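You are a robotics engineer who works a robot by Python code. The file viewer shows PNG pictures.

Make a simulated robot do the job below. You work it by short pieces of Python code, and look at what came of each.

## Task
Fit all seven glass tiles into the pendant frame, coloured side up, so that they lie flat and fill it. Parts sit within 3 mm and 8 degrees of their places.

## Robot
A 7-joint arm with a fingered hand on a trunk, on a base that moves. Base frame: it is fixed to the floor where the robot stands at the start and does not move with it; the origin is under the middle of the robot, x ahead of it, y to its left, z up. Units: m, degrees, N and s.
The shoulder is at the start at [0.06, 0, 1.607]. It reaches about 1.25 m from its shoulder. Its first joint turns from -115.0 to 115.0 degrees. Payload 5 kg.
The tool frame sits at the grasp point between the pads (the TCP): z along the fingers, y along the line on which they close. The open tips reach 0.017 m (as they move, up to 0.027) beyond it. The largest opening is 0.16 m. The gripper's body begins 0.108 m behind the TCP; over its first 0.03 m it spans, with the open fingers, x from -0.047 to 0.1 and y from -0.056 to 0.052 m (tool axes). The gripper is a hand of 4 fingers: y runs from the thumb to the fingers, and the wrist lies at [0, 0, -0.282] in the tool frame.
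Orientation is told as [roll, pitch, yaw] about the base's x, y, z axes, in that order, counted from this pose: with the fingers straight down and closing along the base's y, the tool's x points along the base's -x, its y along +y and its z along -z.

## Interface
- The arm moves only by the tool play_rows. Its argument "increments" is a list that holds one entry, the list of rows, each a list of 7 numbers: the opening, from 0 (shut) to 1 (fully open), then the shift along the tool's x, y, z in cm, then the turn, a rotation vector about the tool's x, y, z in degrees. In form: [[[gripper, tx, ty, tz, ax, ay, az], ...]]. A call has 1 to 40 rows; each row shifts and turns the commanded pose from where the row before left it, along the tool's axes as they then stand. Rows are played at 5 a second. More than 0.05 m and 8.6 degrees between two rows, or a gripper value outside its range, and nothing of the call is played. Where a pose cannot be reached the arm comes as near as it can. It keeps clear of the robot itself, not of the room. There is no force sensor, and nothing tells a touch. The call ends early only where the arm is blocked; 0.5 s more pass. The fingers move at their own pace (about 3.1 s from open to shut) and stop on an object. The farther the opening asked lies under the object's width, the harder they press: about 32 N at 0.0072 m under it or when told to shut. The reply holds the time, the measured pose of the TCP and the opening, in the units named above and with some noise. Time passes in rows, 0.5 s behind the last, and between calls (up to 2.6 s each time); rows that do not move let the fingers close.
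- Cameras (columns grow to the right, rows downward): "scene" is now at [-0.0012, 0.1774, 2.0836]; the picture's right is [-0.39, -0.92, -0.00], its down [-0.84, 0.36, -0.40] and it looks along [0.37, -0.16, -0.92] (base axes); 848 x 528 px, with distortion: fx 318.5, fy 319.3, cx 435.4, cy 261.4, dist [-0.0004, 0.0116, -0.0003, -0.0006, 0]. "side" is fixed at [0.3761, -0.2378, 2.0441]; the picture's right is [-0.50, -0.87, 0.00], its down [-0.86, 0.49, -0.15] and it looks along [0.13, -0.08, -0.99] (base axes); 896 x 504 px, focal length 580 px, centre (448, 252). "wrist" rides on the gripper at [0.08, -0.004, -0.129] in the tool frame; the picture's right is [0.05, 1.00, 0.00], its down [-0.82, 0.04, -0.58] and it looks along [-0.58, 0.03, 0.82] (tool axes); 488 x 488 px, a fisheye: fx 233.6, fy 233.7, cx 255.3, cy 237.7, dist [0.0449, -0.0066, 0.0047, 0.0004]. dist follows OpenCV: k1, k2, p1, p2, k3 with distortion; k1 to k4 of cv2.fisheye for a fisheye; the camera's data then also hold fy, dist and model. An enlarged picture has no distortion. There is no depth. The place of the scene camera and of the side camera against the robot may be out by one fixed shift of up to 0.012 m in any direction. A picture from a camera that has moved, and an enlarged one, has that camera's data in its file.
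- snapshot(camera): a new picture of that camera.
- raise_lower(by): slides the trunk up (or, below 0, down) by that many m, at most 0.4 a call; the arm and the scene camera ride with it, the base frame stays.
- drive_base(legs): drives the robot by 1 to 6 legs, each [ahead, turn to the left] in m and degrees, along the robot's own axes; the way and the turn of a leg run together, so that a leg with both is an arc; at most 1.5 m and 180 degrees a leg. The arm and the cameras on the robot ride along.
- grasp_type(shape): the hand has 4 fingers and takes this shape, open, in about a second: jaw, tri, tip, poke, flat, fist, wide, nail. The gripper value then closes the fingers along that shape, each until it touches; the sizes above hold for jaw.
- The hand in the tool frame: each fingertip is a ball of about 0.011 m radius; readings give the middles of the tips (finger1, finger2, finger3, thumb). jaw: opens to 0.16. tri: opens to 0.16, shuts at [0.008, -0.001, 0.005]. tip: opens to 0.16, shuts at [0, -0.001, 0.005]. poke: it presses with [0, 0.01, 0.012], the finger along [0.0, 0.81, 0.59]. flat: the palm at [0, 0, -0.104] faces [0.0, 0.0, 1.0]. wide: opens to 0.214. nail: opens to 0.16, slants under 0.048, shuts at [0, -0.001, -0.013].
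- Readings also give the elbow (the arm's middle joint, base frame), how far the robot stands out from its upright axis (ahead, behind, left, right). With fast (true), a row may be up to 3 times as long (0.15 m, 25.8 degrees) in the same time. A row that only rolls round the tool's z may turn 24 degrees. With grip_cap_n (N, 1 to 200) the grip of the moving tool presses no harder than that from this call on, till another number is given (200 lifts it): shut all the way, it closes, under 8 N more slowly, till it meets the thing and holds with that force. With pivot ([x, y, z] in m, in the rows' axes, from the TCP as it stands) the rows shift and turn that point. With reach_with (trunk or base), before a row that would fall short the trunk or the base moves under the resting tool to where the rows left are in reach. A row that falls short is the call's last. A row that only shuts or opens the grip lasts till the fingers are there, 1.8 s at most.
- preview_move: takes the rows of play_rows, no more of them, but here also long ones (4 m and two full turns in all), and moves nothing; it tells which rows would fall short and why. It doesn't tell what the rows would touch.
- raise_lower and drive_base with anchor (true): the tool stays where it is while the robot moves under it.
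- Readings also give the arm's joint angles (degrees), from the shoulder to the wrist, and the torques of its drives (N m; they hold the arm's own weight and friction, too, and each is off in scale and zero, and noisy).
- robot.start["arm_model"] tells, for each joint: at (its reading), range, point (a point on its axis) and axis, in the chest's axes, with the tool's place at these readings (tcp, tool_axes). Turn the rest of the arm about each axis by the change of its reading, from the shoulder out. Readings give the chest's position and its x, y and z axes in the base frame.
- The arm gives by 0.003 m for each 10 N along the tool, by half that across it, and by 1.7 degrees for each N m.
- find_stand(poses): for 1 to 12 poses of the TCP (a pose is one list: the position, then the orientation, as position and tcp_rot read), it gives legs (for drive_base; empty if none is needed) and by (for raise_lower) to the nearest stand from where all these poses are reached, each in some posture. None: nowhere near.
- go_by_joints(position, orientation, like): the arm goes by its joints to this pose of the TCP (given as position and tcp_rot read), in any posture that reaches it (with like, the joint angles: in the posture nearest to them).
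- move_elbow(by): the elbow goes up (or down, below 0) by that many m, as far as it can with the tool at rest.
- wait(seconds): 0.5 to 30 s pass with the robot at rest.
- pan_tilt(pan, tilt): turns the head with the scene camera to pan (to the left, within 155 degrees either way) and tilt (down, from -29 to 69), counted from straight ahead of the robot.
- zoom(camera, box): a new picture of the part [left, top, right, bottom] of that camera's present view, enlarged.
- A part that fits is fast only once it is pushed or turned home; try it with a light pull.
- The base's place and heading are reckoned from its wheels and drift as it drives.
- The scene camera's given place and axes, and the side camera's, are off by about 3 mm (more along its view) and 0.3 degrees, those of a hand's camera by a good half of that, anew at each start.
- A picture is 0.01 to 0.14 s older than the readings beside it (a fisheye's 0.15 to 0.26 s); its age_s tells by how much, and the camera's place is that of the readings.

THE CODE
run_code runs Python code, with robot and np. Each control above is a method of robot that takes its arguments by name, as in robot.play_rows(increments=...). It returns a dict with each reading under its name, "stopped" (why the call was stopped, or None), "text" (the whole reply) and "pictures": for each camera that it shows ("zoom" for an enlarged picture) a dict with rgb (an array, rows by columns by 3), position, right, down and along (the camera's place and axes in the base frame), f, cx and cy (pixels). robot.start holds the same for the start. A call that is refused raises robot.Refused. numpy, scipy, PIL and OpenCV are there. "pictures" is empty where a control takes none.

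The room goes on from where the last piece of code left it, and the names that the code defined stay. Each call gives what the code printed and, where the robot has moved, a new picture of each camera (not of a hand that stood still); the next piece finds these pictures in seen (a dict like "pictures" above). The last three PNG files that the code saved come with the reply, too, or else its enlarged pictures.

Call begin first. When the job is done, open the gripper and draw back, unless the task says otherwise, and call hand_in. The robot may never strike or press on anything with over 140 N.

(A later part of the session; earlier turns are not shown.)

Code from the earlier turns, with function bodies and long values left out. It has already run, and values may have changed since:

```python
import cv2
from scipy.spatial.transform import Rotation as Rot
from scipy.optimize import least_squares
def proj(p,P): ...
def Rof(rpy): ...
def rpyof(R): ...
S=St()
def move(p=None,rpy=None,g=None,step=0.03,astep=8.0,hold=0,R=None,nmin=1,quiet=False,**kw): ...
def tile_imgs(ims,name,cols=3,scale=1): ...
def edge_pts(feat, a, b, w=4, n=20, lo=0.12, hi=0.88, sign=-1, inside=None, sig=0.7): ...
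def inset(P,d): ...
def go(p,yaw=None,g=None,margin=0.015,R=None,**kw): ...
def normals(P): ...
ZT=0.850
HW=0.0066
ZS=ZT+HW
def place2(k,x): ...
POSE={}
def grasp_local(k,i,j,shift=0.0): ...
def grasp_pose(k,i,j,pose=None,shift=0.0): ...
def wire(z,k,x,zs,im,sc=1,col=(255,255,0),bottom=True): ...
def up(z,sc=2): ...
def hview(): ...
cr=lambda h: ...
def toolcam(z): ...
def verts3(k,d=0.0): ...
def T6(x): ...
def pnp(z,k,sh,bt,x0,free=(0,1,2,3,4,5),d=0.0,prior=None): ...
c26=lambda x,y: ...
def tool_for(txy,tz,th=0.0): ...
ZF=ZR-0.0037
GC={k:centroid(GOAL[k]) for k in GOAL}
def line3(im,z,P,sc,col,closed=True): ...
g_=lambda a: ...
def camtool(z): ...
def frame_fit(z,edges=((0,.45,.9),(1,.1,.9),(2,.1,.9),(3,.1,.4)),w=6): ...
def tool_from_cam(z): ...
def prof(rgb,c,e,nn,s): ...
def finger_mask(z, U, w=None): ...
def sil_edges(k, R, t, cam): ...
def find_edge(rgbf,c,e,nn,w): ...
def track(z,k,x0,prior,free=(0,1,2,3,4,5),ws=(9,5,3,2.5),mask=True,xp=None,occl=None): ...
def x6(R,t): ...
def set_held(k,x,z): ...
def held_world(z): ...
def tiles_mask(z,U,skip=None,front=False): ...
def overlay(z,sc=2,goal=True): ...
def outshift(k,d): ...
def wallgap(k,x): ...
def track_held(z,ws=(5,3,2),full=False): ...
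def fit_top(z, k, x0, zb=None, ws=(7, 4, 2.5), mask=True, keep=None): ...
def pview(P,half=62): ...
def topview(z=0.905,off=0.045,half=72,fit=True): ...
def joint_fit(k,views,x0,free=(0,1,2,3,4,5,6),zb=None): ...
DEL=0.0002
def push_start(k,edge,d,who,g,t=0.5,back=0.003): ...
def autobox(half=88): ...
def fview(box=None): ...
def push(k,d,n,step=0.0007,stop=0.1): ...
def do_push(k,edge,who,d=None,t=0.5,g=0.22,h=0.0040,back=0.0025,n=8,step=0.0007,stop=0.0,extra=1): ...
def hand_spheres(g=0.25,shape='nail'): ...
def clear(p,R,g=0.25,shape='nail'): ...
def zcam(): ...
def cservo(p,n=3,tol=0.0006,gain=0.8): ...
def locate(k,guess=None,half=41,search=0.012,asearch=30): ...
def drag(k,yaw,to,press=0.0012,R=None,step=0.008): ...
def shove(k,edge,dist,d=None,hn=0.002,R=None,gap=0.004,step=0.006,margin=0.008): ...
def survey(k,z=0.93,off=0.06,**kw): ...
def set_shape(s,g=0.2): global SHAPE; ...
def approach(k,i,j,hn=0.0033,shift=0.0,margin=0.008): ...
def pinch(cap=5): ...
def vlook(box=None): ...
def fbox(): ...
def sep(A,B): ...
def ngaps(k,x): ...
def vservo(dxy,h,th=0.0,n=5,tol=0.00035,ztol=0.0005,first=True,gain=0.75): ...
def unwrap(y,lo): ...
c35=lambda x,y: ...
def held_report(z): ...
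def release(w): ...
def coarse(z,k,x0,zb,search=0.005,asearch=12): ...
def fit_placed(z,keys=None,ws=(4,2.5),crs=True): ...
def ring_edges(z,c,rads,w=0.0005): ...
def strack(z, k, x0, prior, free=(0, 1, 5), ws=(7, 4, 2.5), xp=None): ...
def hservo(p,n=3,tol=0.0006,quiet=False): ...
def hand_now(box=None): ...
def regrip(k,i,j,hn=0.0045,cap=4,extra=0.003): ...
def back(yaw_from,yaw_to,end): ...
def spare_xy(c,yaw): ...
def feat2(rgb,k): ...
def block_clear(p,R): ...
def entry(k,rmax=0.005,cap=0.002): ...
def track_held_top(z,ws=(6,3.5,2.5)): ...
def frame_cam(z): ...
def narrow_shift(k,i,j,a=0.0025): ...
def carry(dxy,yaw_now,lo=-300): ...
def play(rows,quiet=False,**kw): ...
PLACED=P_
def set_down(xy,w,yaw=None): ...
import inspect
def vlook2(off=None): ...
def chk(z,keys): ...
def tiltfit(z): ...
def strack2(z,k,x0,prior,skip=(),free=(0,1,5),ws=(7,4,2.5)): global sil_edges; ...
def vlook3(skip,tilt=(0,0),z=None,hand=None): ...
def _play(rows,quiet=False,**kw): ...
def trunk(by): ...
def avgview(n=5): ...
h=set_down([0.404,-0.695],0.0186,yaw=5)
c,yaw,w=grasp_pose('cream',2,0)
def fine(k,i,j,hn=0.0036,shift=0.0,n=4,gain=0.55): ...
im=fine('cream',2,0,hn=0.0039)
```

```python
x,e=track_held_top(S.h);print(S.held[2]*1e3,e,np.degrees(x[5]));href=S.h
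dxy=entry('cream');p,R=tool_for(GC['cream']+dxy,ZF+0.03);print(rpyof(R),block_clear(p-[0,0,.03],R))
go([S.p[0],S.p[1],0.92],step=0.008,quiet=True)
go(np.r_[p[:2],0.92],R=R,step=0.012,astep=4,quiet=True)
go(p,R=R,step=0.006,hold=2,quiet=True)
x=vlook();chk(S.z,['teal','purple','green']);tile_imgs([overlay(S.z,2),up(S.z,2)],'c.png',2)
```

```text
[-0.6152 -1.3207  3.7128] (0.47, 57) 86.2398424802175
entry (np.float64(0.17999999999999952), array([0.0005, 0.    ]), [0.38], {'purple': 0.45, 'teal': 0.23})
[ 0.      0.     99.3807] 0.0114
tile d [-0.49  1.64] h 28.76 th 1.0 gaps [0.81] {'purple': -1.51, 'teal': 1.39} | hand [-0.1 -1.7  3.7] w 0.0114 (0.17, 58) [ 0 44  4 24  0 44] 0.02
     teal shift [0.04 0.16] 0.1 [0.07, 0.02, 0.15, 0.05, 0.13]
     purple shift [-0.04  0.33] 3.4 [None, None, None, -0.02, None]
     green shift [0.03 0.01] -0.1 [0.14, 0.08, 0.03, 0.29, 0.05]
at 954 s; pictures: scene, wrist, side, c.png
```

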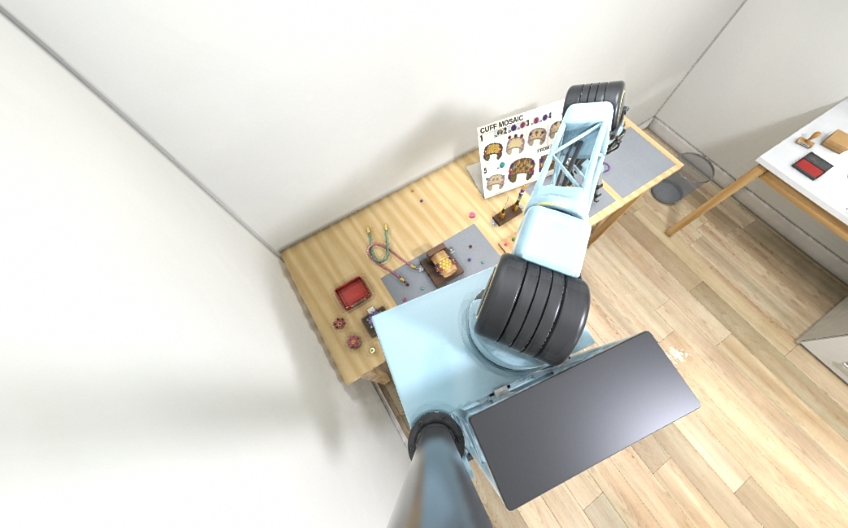

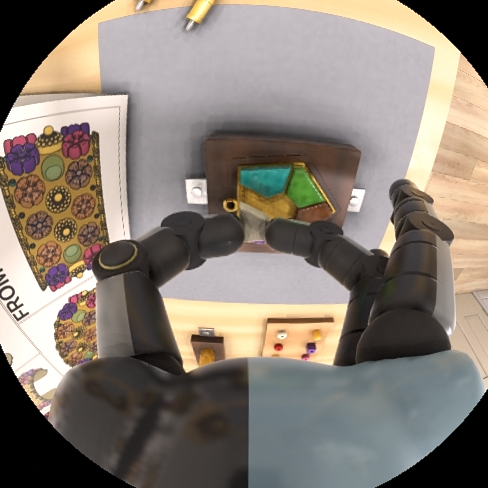

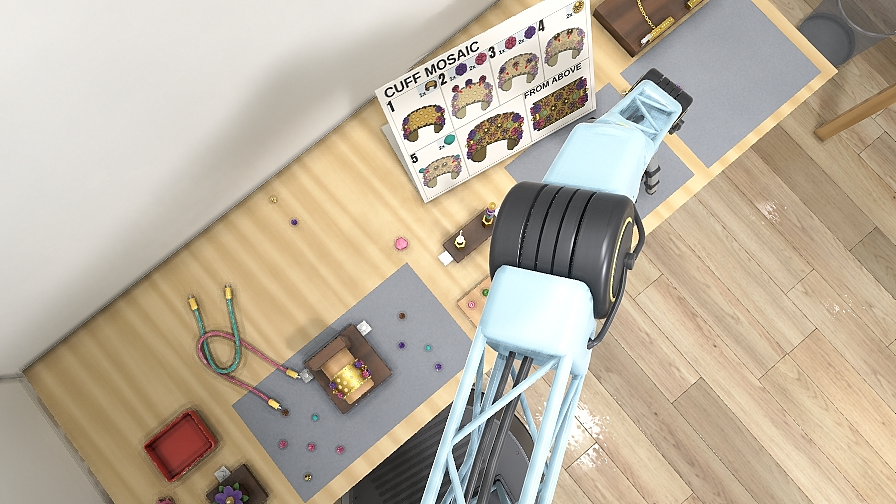

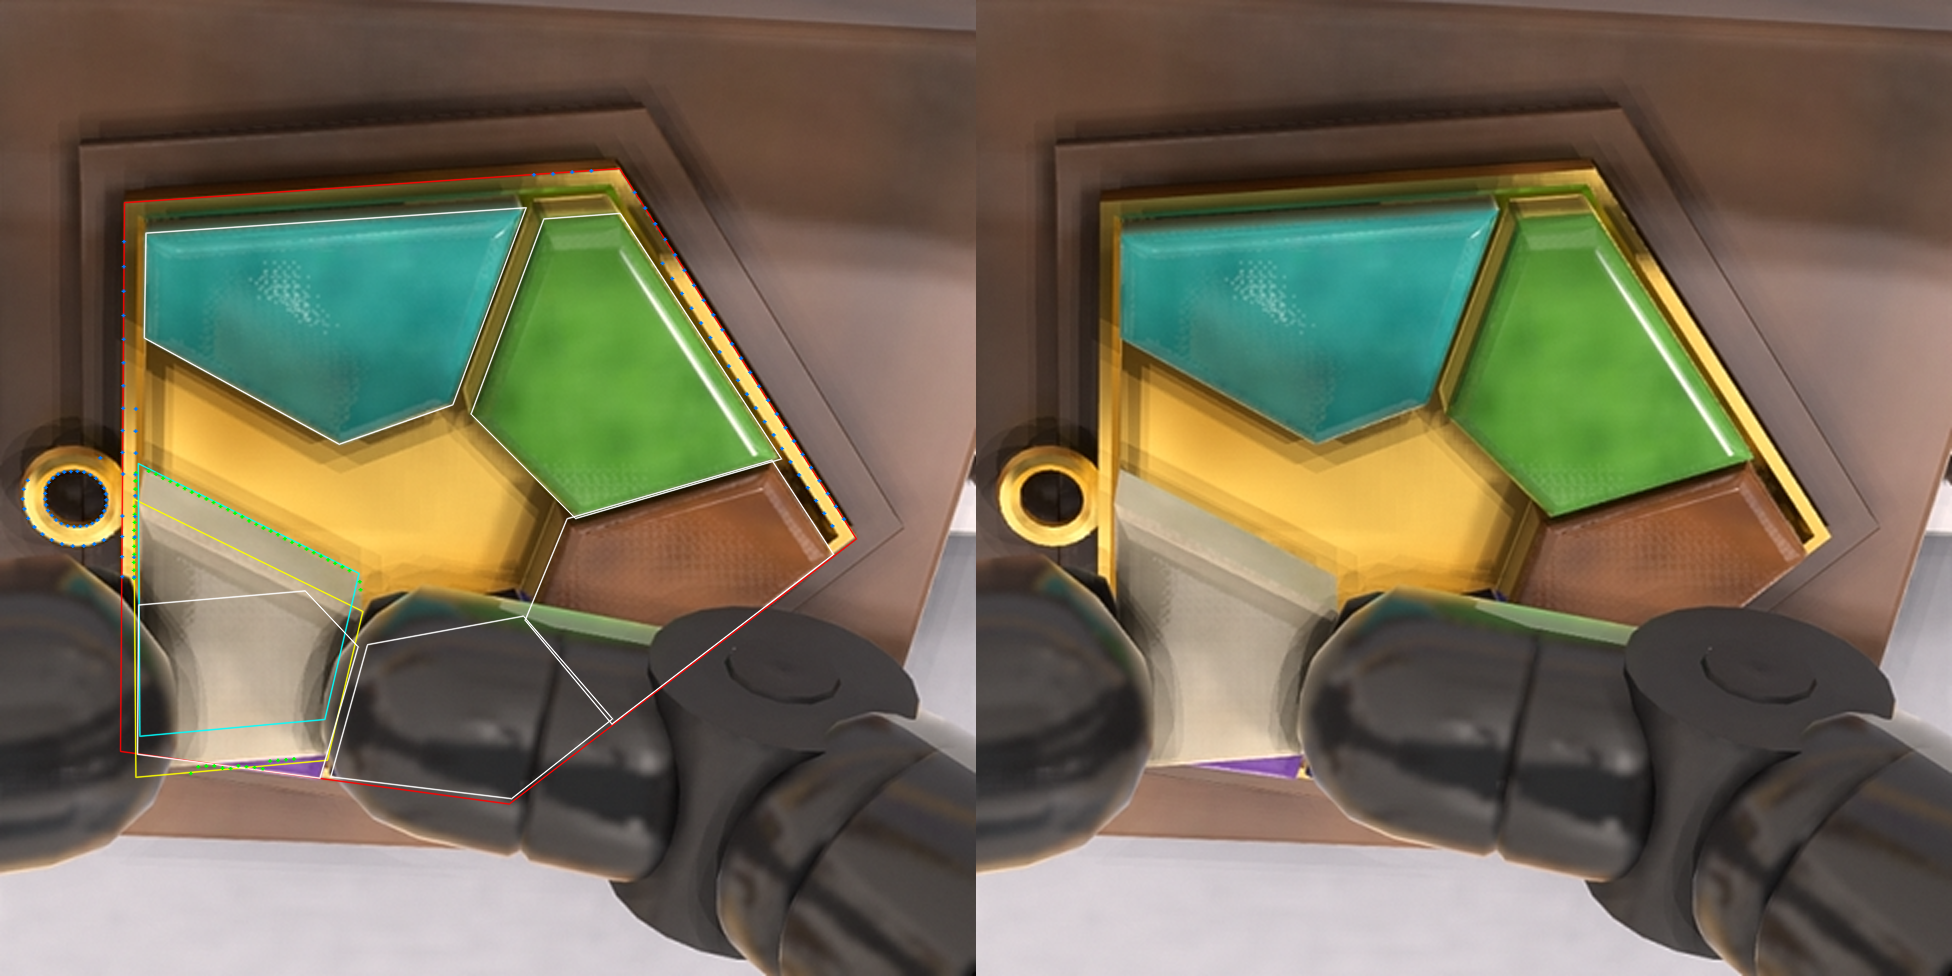

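```python
x=vservo(np.array([0.0022,0.0003]),0.017,n=1,first=False)
x=vservo(np.array([0.0022,0.0003]),0.0100,n=3,first=False)
chk(S.z,['teal','green']);tile_imgs([overlay(S.z,2),up(S.z,2)],'c.png',2)
```

```text
tile d [ 3.15 -0.11] h 16.98 th 2.6 gaps [-2.91] {'purple': 1.07, 'teal': 0.61} | hand [ 0.8 -2.3  3.7] w 0.0093 (0.13, 48) [ 0 44  7  9  0 16] 0.02
tile d [ 2.14 -0.32] h 12.02 th -0.1 gaps [-1.2] {'purple': 1.25, 'teal': 0.41} | hand [ 0.7 -2.4  3.7] w 0.0103 (0.14, 52) [ 0 45  8  5  0  3] 0.02
tile d [2.25 0.46] h 10.74 th -0.6 gaps [-1.55] {'purple': 0.49, 'teal': 1.08} | hand [ 0.4 -2.   3.7] w 0.0104 (0.18, 48) [ 0 46  8  7  0  1] 0.03
tile d [2.9  0.25] h 10.05 th -3.3 gaps [-2.76] {'purple': 0.55, 'teal': 0.44} | hand [ 0.4 -3.   3.7] w 0.0104 (0.26, 49) [ 0 45  8  5  0  0] 0.05
     teal shift [0.25 0.29] 0.3 [0.24, 0.18, 0.07, 0.07, 0.26]
     green shift [0.24 0.13] 0.2 [0.27, 0.05, 0.16, 0.4, 0.07]
at 959 s; pictures: scene, wrist, side, c.png
```

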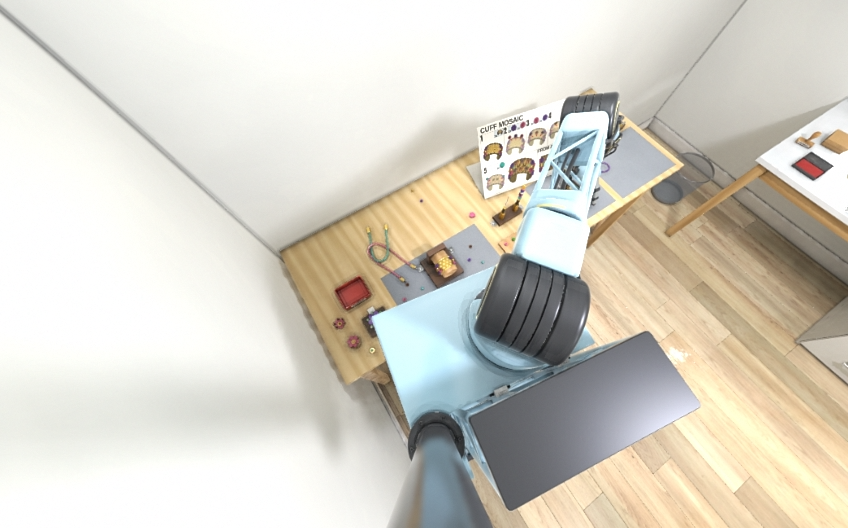

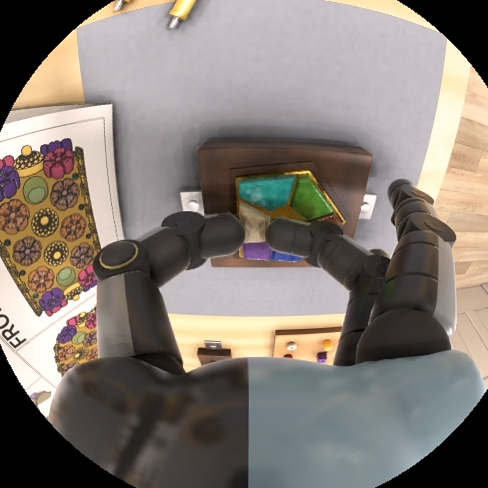

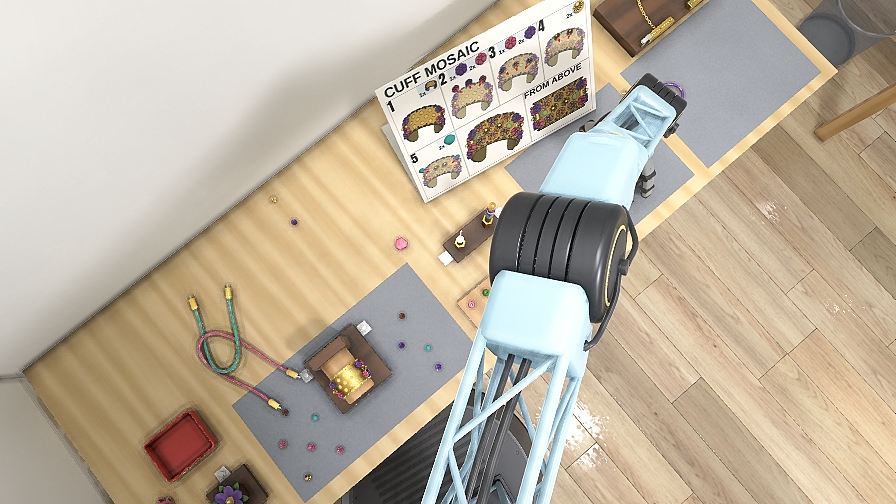

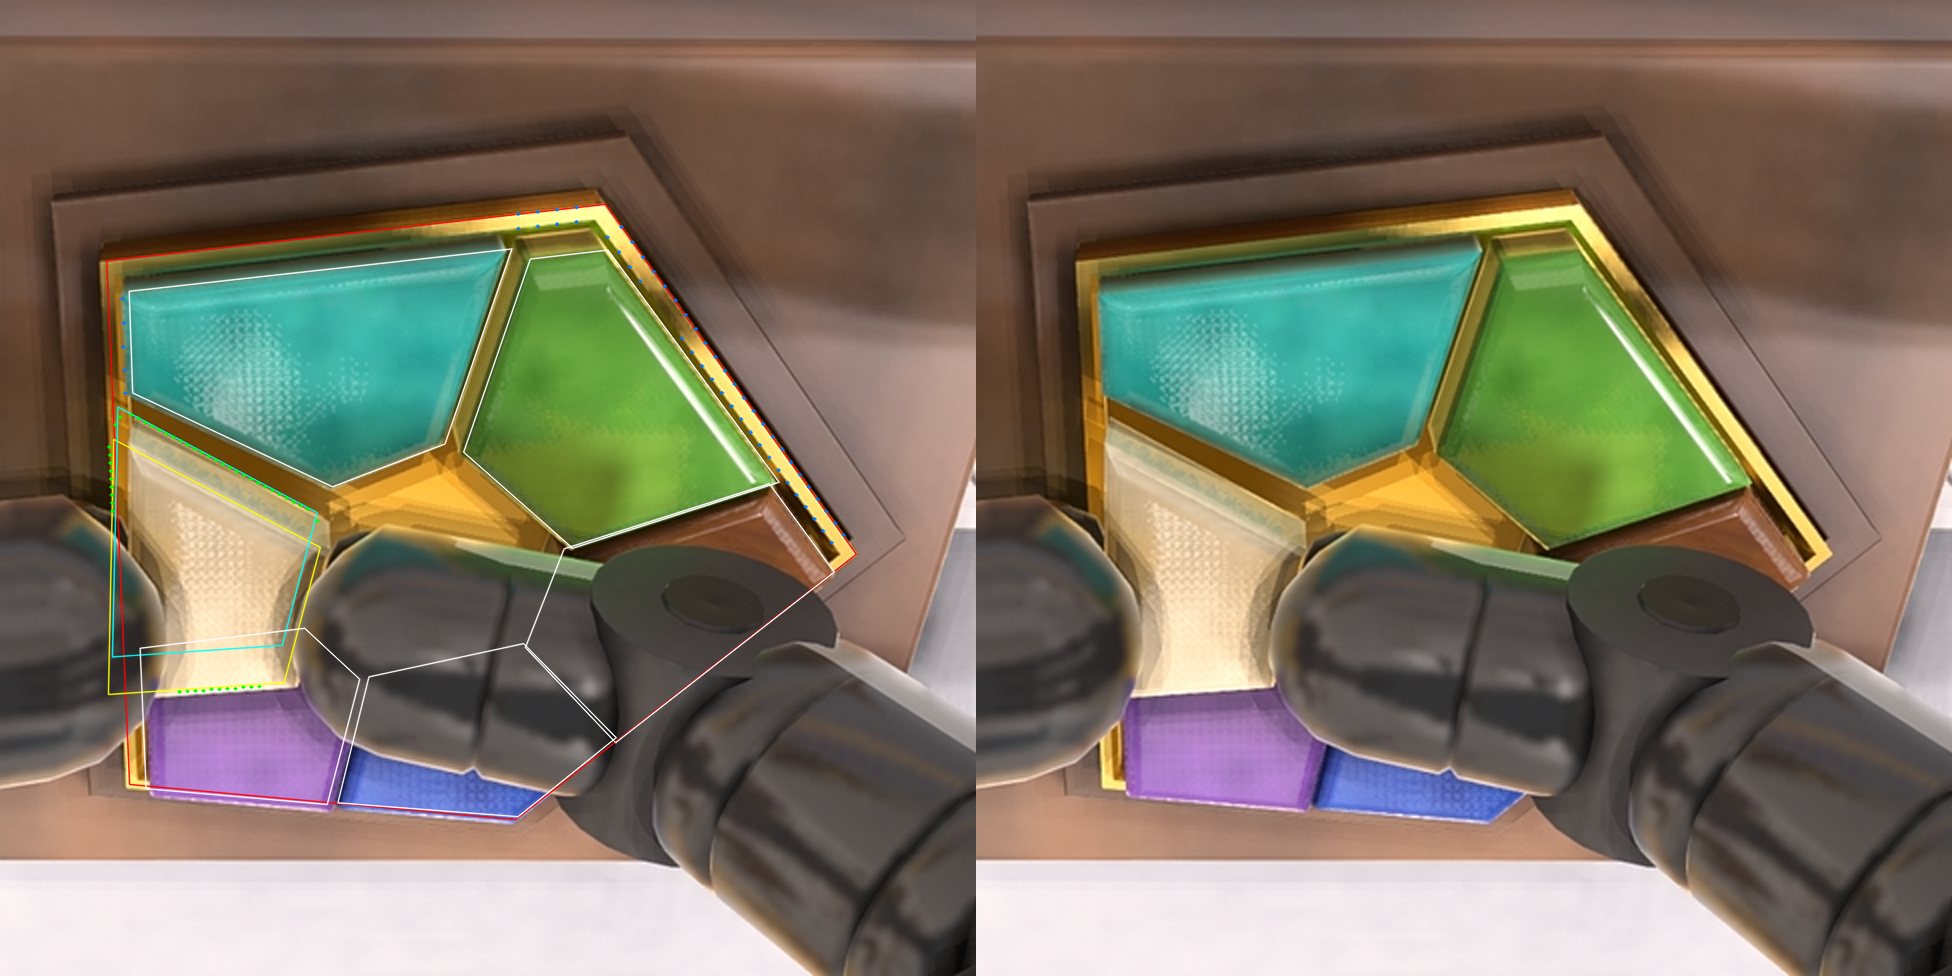

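```python
_feat2=feat2
def feat2(rgb,k):
    if k=='cream':
        a=cv2.GaussianBlur(rgb.astype(np.float32),(0,0),0.8);return a.min(2)
    return _feat2(rgb,k)
def held_mask(z,uv,grow=6):
    if not S.held: return np.zeros(len(uv),bool)
    R,t=held_world(z);Vs,Vb=verts3(S.held[0],DEL);H=cv2.convexHull(proj(z,np.vstack([Vs,Vb])@R.T+t).astype(np.float32))
    return np.array([cv2.pointPolygonTest(H,(float(a),float(b)),True)>-grow for a,b in uv])
def tile_cam(z,keys=None,ws=(8,4,2.5),far=True):
    z=dict(z);p0=z['position'].copy();ax0=[z[a].copy() for a in('right','down','along')];y=np.zeros(4);keys=keys or [k for k in PLACED if k!='brown']
    F={k:feat2(z['rgb'],k) for k in keys}
    def setc(y):
        Rz=Rot.from_euler('z',y[3]).as_matrix();z['position']=p0+y[:3]
        for a,v in zip(('right','down','along'),ax0): z[a]=Rz@v
    for w in ws:
        obs=[]
        for k in keys:
            P=place2(k,PLACED[k][[0,1,5]]);N=normals(P);P=inset(P,-0.00015);n=len(P);V=np.c_[P,np.full(n,ZF+HW)];uv=proj(z,V)
            for i in range(n):
                v=z['position']-V[i]
                if far and v[:2]@N[i]/v[2]>0.12: continue
                L=np.linalg.norm(uv[i]-uv[(i+1)%n]);Q=edge_pts(F[k],uv[i],uv[(i+1)%n],w=w,n=max(3,int(L/5)),lo=.15,hi=.85,inside=uv.mean(0))
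                Q=Q[(Q[:,2]>1.5)&(Q[:,:2].min(1)>4)&(Q[:,:2].max(1)<483)]
                if len(Q):Q=Q[~finger_mask(z,Q[:,:2])]
                if len(Q):Q=Q[~held_mask(z,Q[:,:2])]
                obs+=[np.r_[V[i],V[(i+1)%n],q[:2]] for q in Q]
        obs=np.array(obs)
        def fr(y):
            setc(y);A=proj(z,obs[:,:3]);B=proj(z,obs[:,3:6]);E=B-A;E/=np.linalg.norm(E,axis=1)[:,None]
            r=(obs[:,6]-A[:,0])*E[:,1]-(obs[:,7]-A[:,1])*E[:,0];s=max(0.8,w/3)
            return np.r_[np.sign(r)*s*np.sqrt(np.log1p((r/s)**2))/2.5,y/[.002,.002,.0012,.005]]
        s=least_squares(fr,y,x_scale=[1e-3]*3+[.01]);y=s.x;setc(y)
    z['fobs']=np.c_[np.zeros(len(obs)),obs[:,6:]];z['fq']=(len(obs),round(float(np.median(np.abs(s.fun[:len(obs)]))*2.5),2),(y[:3]*1e3).round(2),round(np.degrees(y[3]),2));return z
raw=S.z['raw'];zt=tile_cam(raw);print(zt['fq'],S.z['fq'])
S.held=(S.held[0],Rot.from_euler('z',-2.5,degrees=True).as_matrix()@S.held[1],np.array([0.0002,-0.0018,0.0037]))
x=vlook3((),z=zt);x=vlook3((),z=zt);tiltfit(zt)
f=feat2(zt['rgb'],'cream');tile_imgs([overlay(zt,2),cv2.resize(np.dstack([f]*3).clip(0,255).astype(np.uint8),None,fx=2,fy=2)],'c.png',2)
```

```text
(165, 0.16, array([-0.98, -1.56, -0.47]), np.float64(-0.1)) (array([ 0, 45,  8,  5,  0,  0]), 0.05, array([-0.3 , -1.86,  1.03]), 1.69)
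tile d [0.94 1.08] h 8.56 th -3.6 gaps [-1.02] {'purple': -0.89, 'teal': 0.52} | hand [-0.2 -1.7  3.7] w 0.0104 0.17 51 0.16
tile d [0.97 1.09] h 8.56 th -3.7 gaps [-1.07] {'purple': -0.9, 'teal': 0.49} | hand [-0.2 -1.7  3.7] w 0.0104 0.14 51 0.16
tiltfit d [1.18 1.1 ] [ 0.7 -1.3 -4.1] corner h [8.4 8.2 8.6 8.9] 0.09
at 959 s; pictures: c.png
```

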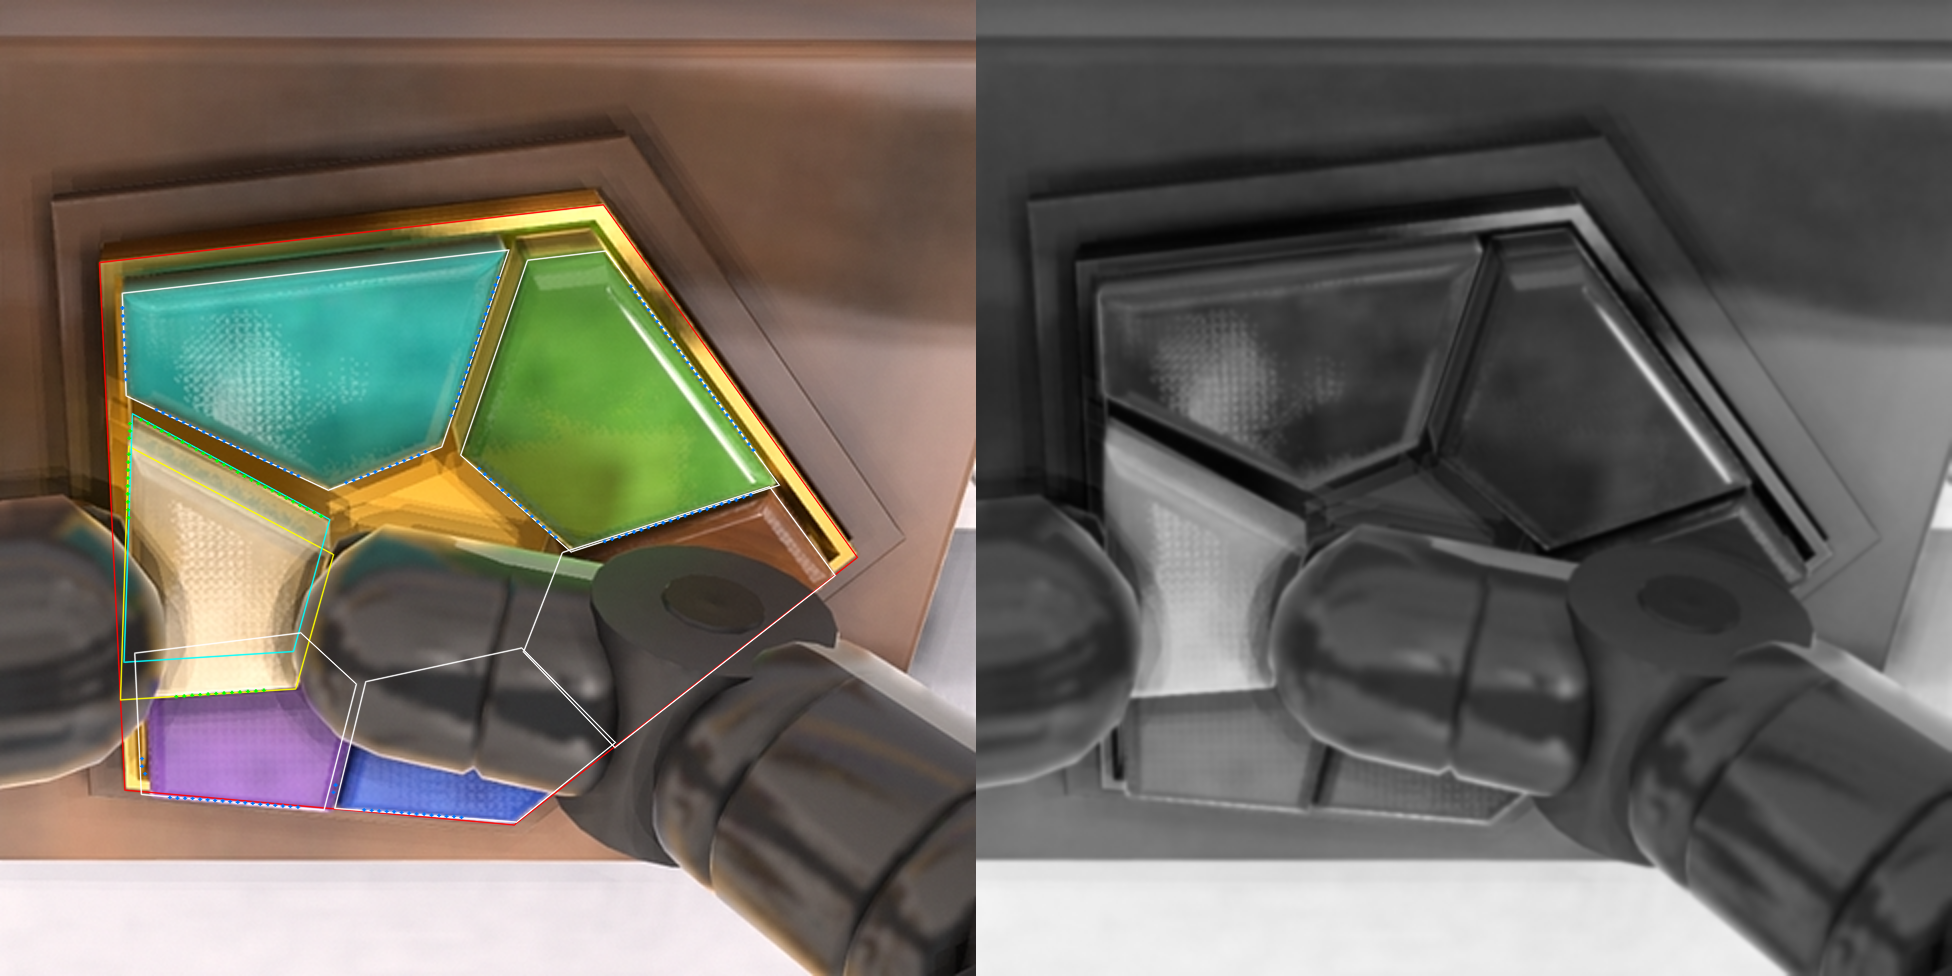

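```python
def vl(skip=(),tilt=(0,0),keys=None):
    z=tile_cam(fview(fbox()),keys);return vlook3(skip,tilt,z=z)
def vs2(dxy,h,th=0.0,n=4,skip=(),tol=0.00035,ztol=0.0005,gain=0.6,first=False,tilt=(0,0),keys=None):
    k=S.held[0]
    for i in range(n+1):
        x=vl(skip,tilt,keys) if (i or first) else S.x
        e=np.r_[GC[k]+dxy,ZF+h]-x[:3];da=(th-x[5]+np.pi)%(2*np.pi)-np.pi
        if i==n or (np.abs(e[:2]).max()<tol and abs(e[2])<ztol and abs(da)<np.radians(0.9)): break
        assert np.linalg.norm(e)<0.035 and abs(da)<0.3
        if abs(da)<np.radians(0.6): da=0
        st=np.sign(e)*np.maximum(np.abs(e)*gain,np.abs(e)-0.0008)
        move(S.p+st,R=Rot.from_euler('z',da*0.85).as_matrix()@S.R,step=0.003,astep=3,hold=1,quiet=True)
    return x
x=vs2(np.array([0.0022,0.0003]),0.009,n=4)
tile_imgs([overlay(S.z,2),up(S.z,2)],'c.png',2)
```

```text
tile d [2.08 0.33] h 8.92 th -1.3 gaps [-1.53] {'purple': 0.46, 'teal': 0.72} | hand [-0.2 -1.8  3.7] w 0.0104 0.08 50 0.16
tile d [1.57 0.48] h 8.11 th 0.5 gaps [-0.89] {'purple': 0.33, 'teal': 0.94} | hand [-0.2 -1.7  3.7] w 0.0104 0.07 53 0.12
tile d [1.71 0.5 ] h 8.42 th 0.5 gaps [-1.02] {'purple': 0.37, 'teal': 1.01} | hand [-0.3 -1.7  3.7] w 0.0104 0.08 51 0.24
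tile d [2.18 1.06] h 9.18 th 0.5 gaps [-1.59] {'purple': -0.03, 'teal': 1.69} | hand [-0.2 -1.7  3.7] w 0.0103 0.07 51 0.19
at 964 s; pictures: scene, wrist, side, c.png
```

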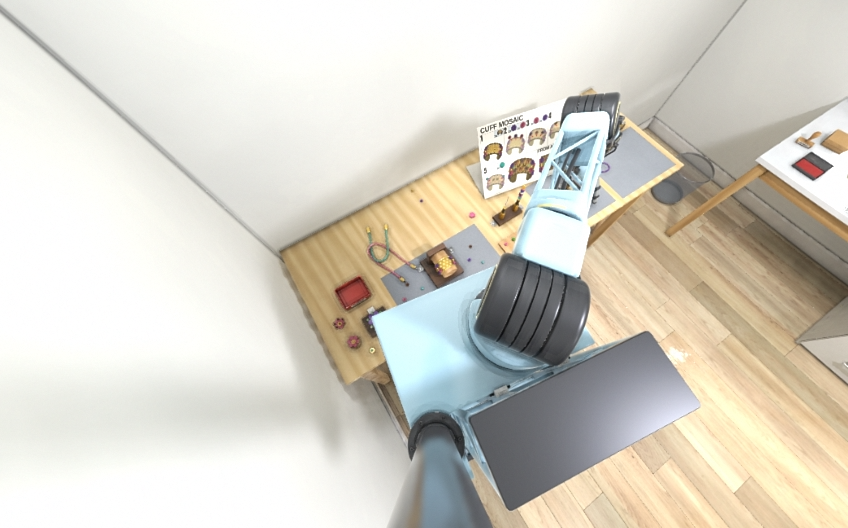

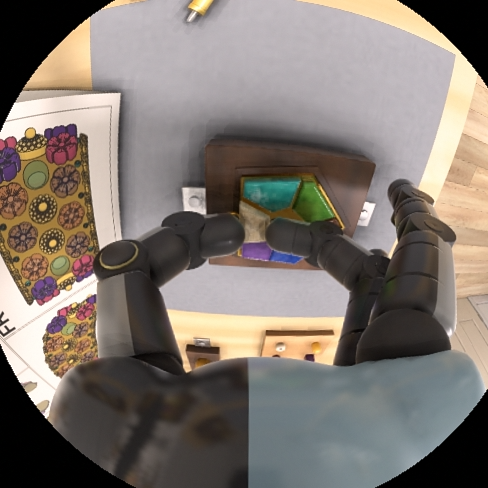

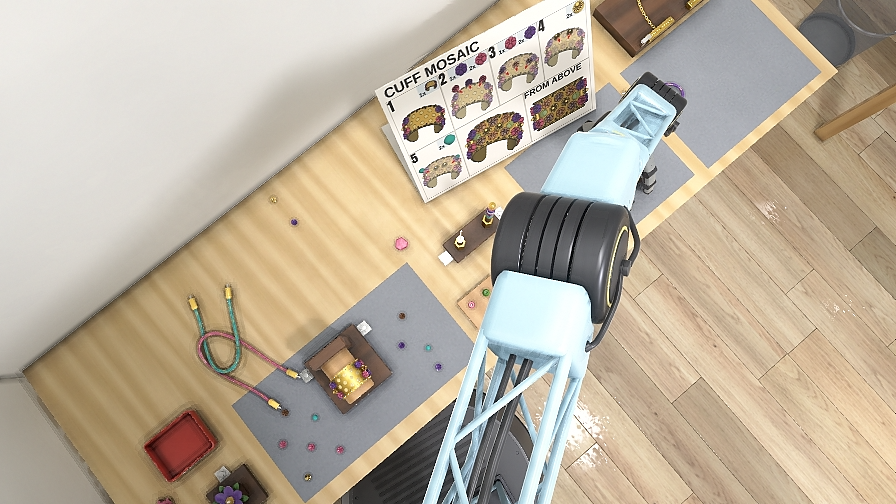

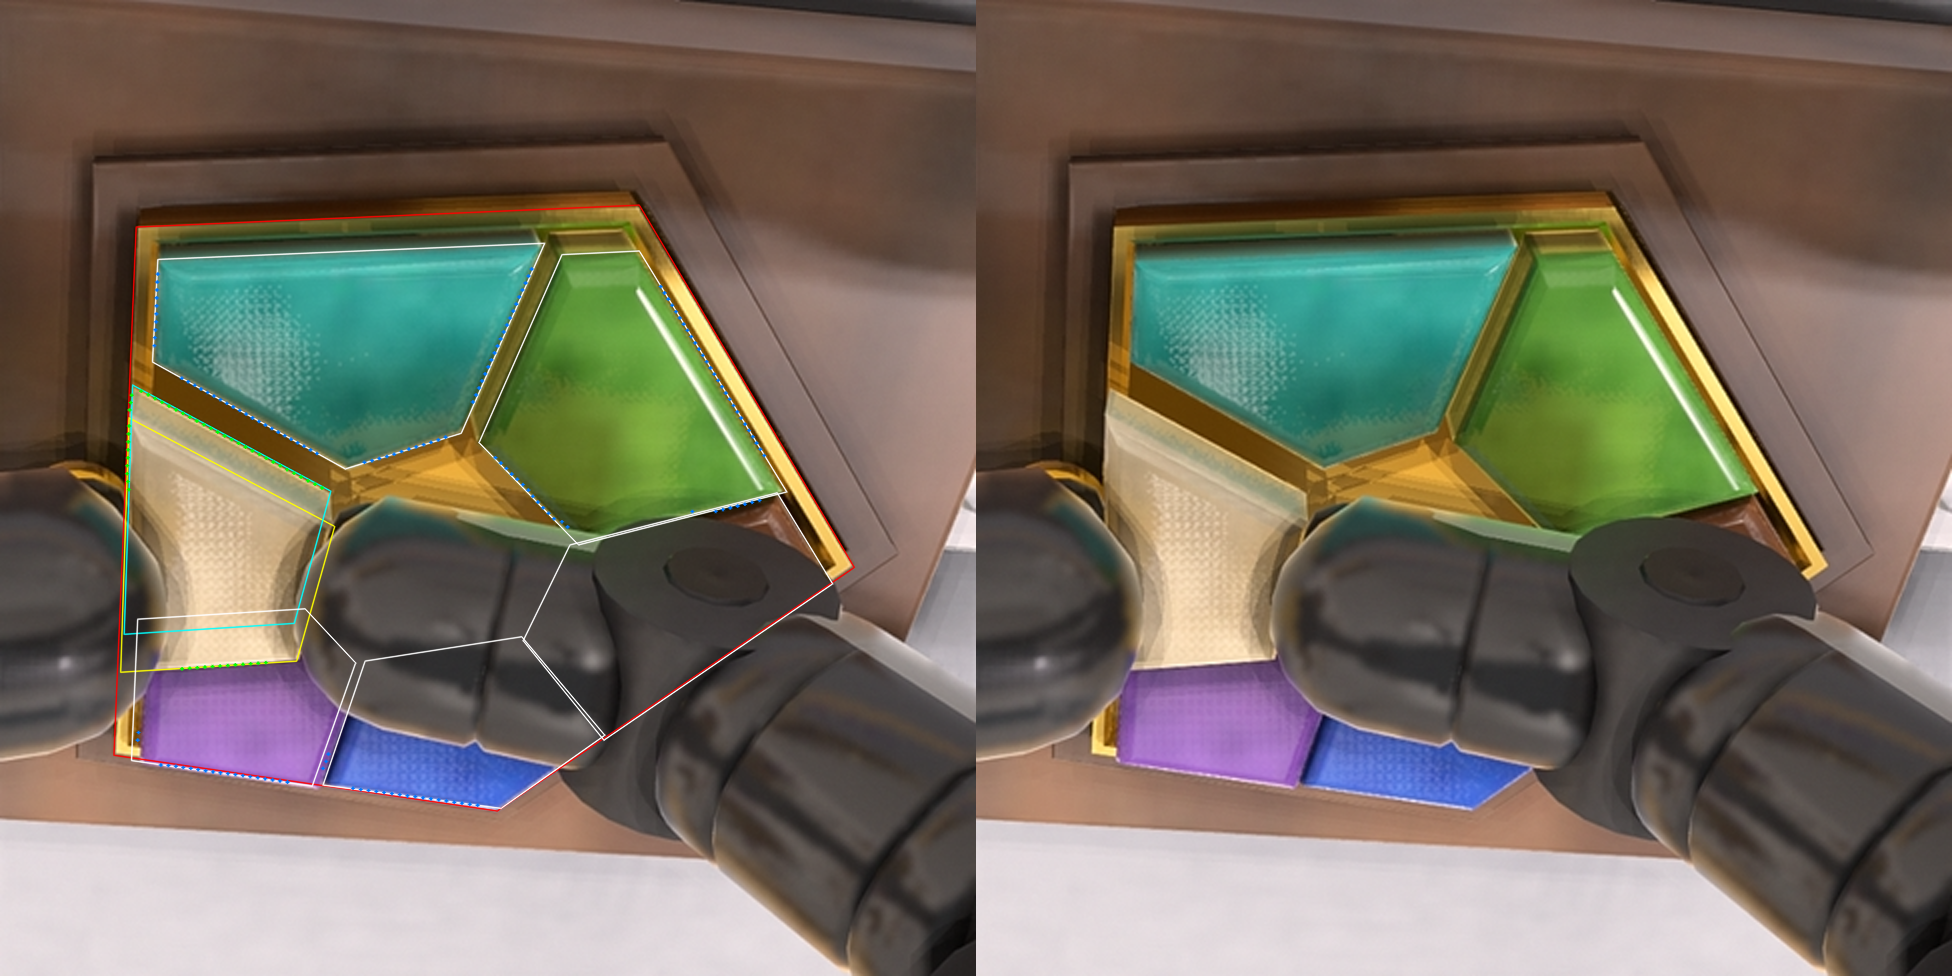

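```python
KEYS=['teal','green','blue']
move(S.p+[0,-0.0007,-0.0005],hold=1,quiet=True);x=vl(keys=KEYS);ims=[]
for i in range(5):
    g=ngaps('cream',x);h=x[2]-ZF
    if h<0.0056: break
    ey=(g['purple']-g['teal'])/2*1e-3;ex=GC['cream'][0]+0.0022-x[0]
    dz=-min(0.0013,h-0.005) if min(g.values())>0.25 else 0
    move(S.p+[0.4*ex,0.6*ey,dz],hold=1,quiet=True);x=vl(skip=(1,) if h+dz<0.0066 else (),keys=KEYS)
tile_imgs([overlay(S.z,2),up(S.z,2)],'c.png',2)
```

```text
tile d [2.35 1.65] h 6.97 th 1.0 gaps [-1.98] {'purple': -0.6, 'teal': 2.23} | hand [-0.2 -1.3  3.7] w 0.0102 0.16 51 0.39
tile d [2.61 1.27] h 6.93 th 1.0 gaps [-2.17] {'purple': -0.16, 'teal': 1.96} | hand [-0.2 -1.3  3.7] w 0.0102 0.15 51 0.39
tile d [3.21 0.03] h 7.69 th 0.7 gaps [-2.47] {'purple': 1.26, 'teal': 0.99} | hand [-0.3 -1.4  3.7] w 0.0102 0.32 51 0.45
tile d [1.19 0.76] h 5.04 th 1.6 gaps [-0.86] {'purple': -0.26, 'teal': 0.96} | hand [-0.1 -1.1  3.7] w 0.0102 0.08 22 0.48
at 968 s; pictures: scene, wrist, side, c.png
```

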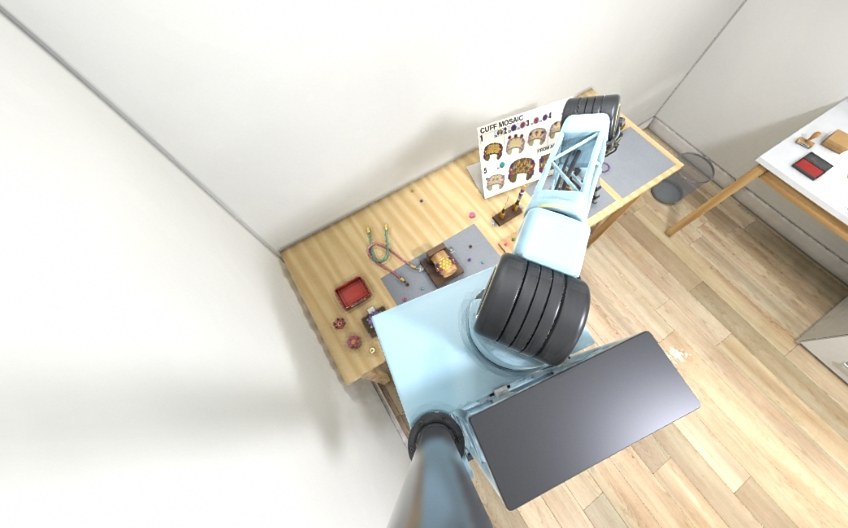

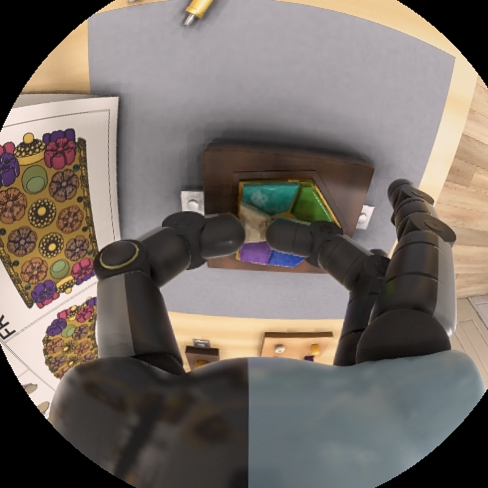

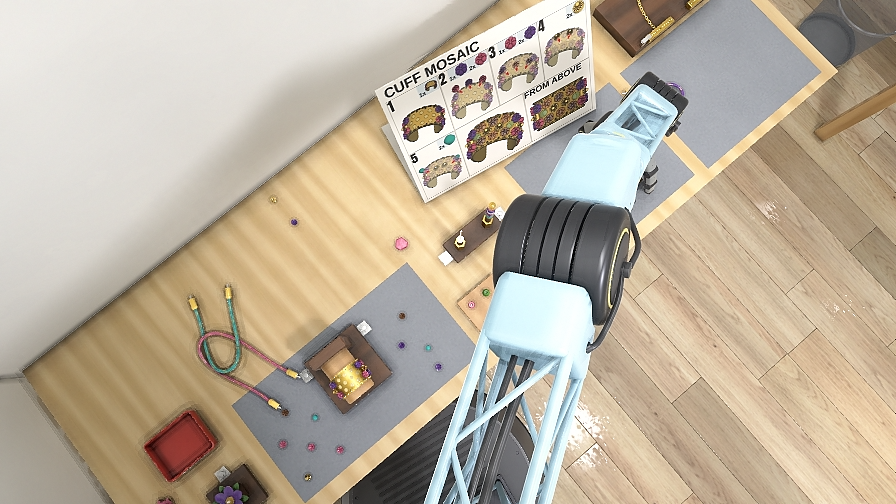

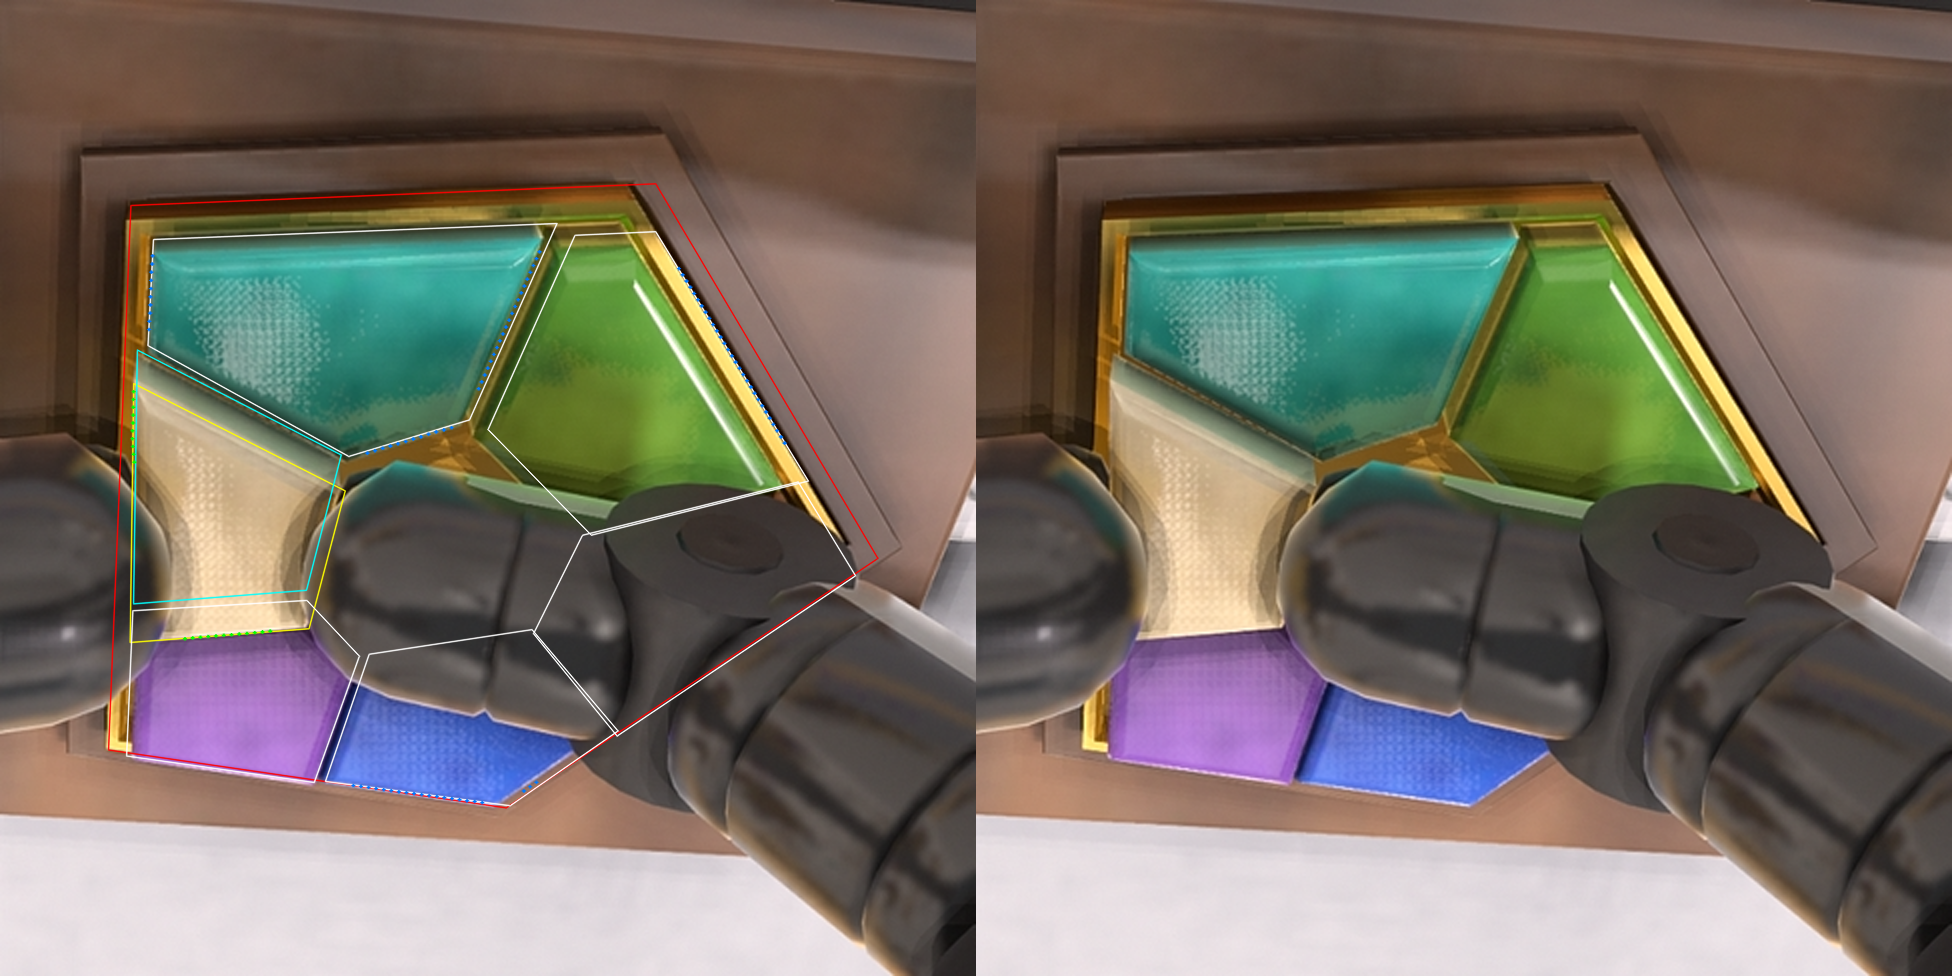

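```python
src=inspect.getsource(tile_cam).replace('def tile_cam(z,keys=None,ws=(8,4,2.5),far=True):','def _tc(z,keys=None,ws=(8,4,2.5),far=True,y0=None):').replace('y=np.zeros(4);','y=np.zeros(4) if y0 is None else np.array(y0,float);').replace("    for w in ws:\n        obs=[]","    setc(y)\n    for w in ws:\n        obs=[]").replace("return z\n","z['inl']=int((np.abs(s.fun[:len(obs)])*2.5<0.6).sum());z['y']=y;return z\n")
exec(src)
S.ycam=np.array([-0.001,-0.0015,-0.0005,0])
def tile_cam(z,keys=None):
    best=None;starts=[(S.ycam,(4,2.5)),(S.ycam,(7,4,2.5))]+[(S.ycam+[a,b,0,0],(5,3,2.5)) for a,b in((.0007,0),(-.0007,0),(0,.0007),(0,-.0007))]
    try: starts.append((np.r_[frame_cam(z)['position']-z['position'],0],(5,3,2.5)))
    except Exception: pass
    for y0,ws in starts:
        try:o=_tc(z,keys,ws,y0=y0)
        except Exception as ex: continue
        if best is None or o['inl']>best['inl']:best=o
    best['raw']=z;S.ycam=best['y'];best['fq']=(best['fq'][0],(best['inl'],best['fq'][0],best['fq'][1],best['fq'][2].tolist()));return best
zt=tile_cam(fview(fbox()),KEYS);x=vlook3((),z=zt);x=vlook3((),z=zt);tiltfit(zt);chk(zt,['purple'])
tile_imgs([overlay(S.z,2),up(S.z,2)],'c.png',2)
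```

```text
tile d [ 1.34 -1.24] h 8.77 th 1.7 gaps [-0.7] {'purple': 1.68, 'teal': -0.91} | hand [-1.2 -1.2  3.7] w 0.0102 0.12 40 (84, 96, 0.21, [-1.01, -1.35, 0.1])
tile d [ 1.35 -1.24] h 8.77 th 1.7 gaps [-0.7] {'purple': 1.69, 'teal': -0.91} | hand [-1.2 -1.2  3.7] w 0.0102 0.13 41 (84, 96, 0.21, [-1.01, -1.35, 0.1])
tiltfit d [ 2.36 -1.8 ] [-4.  -3.3 -0.4] corner h [ 7.5  8.7 10.4  8.1] 0.14
     purple shift [-0.56  0.29] 0.8 [None, None, 0.1, -0.0, 0.04]
at 968 s; pictures: scene, wrist, side, c.png
```

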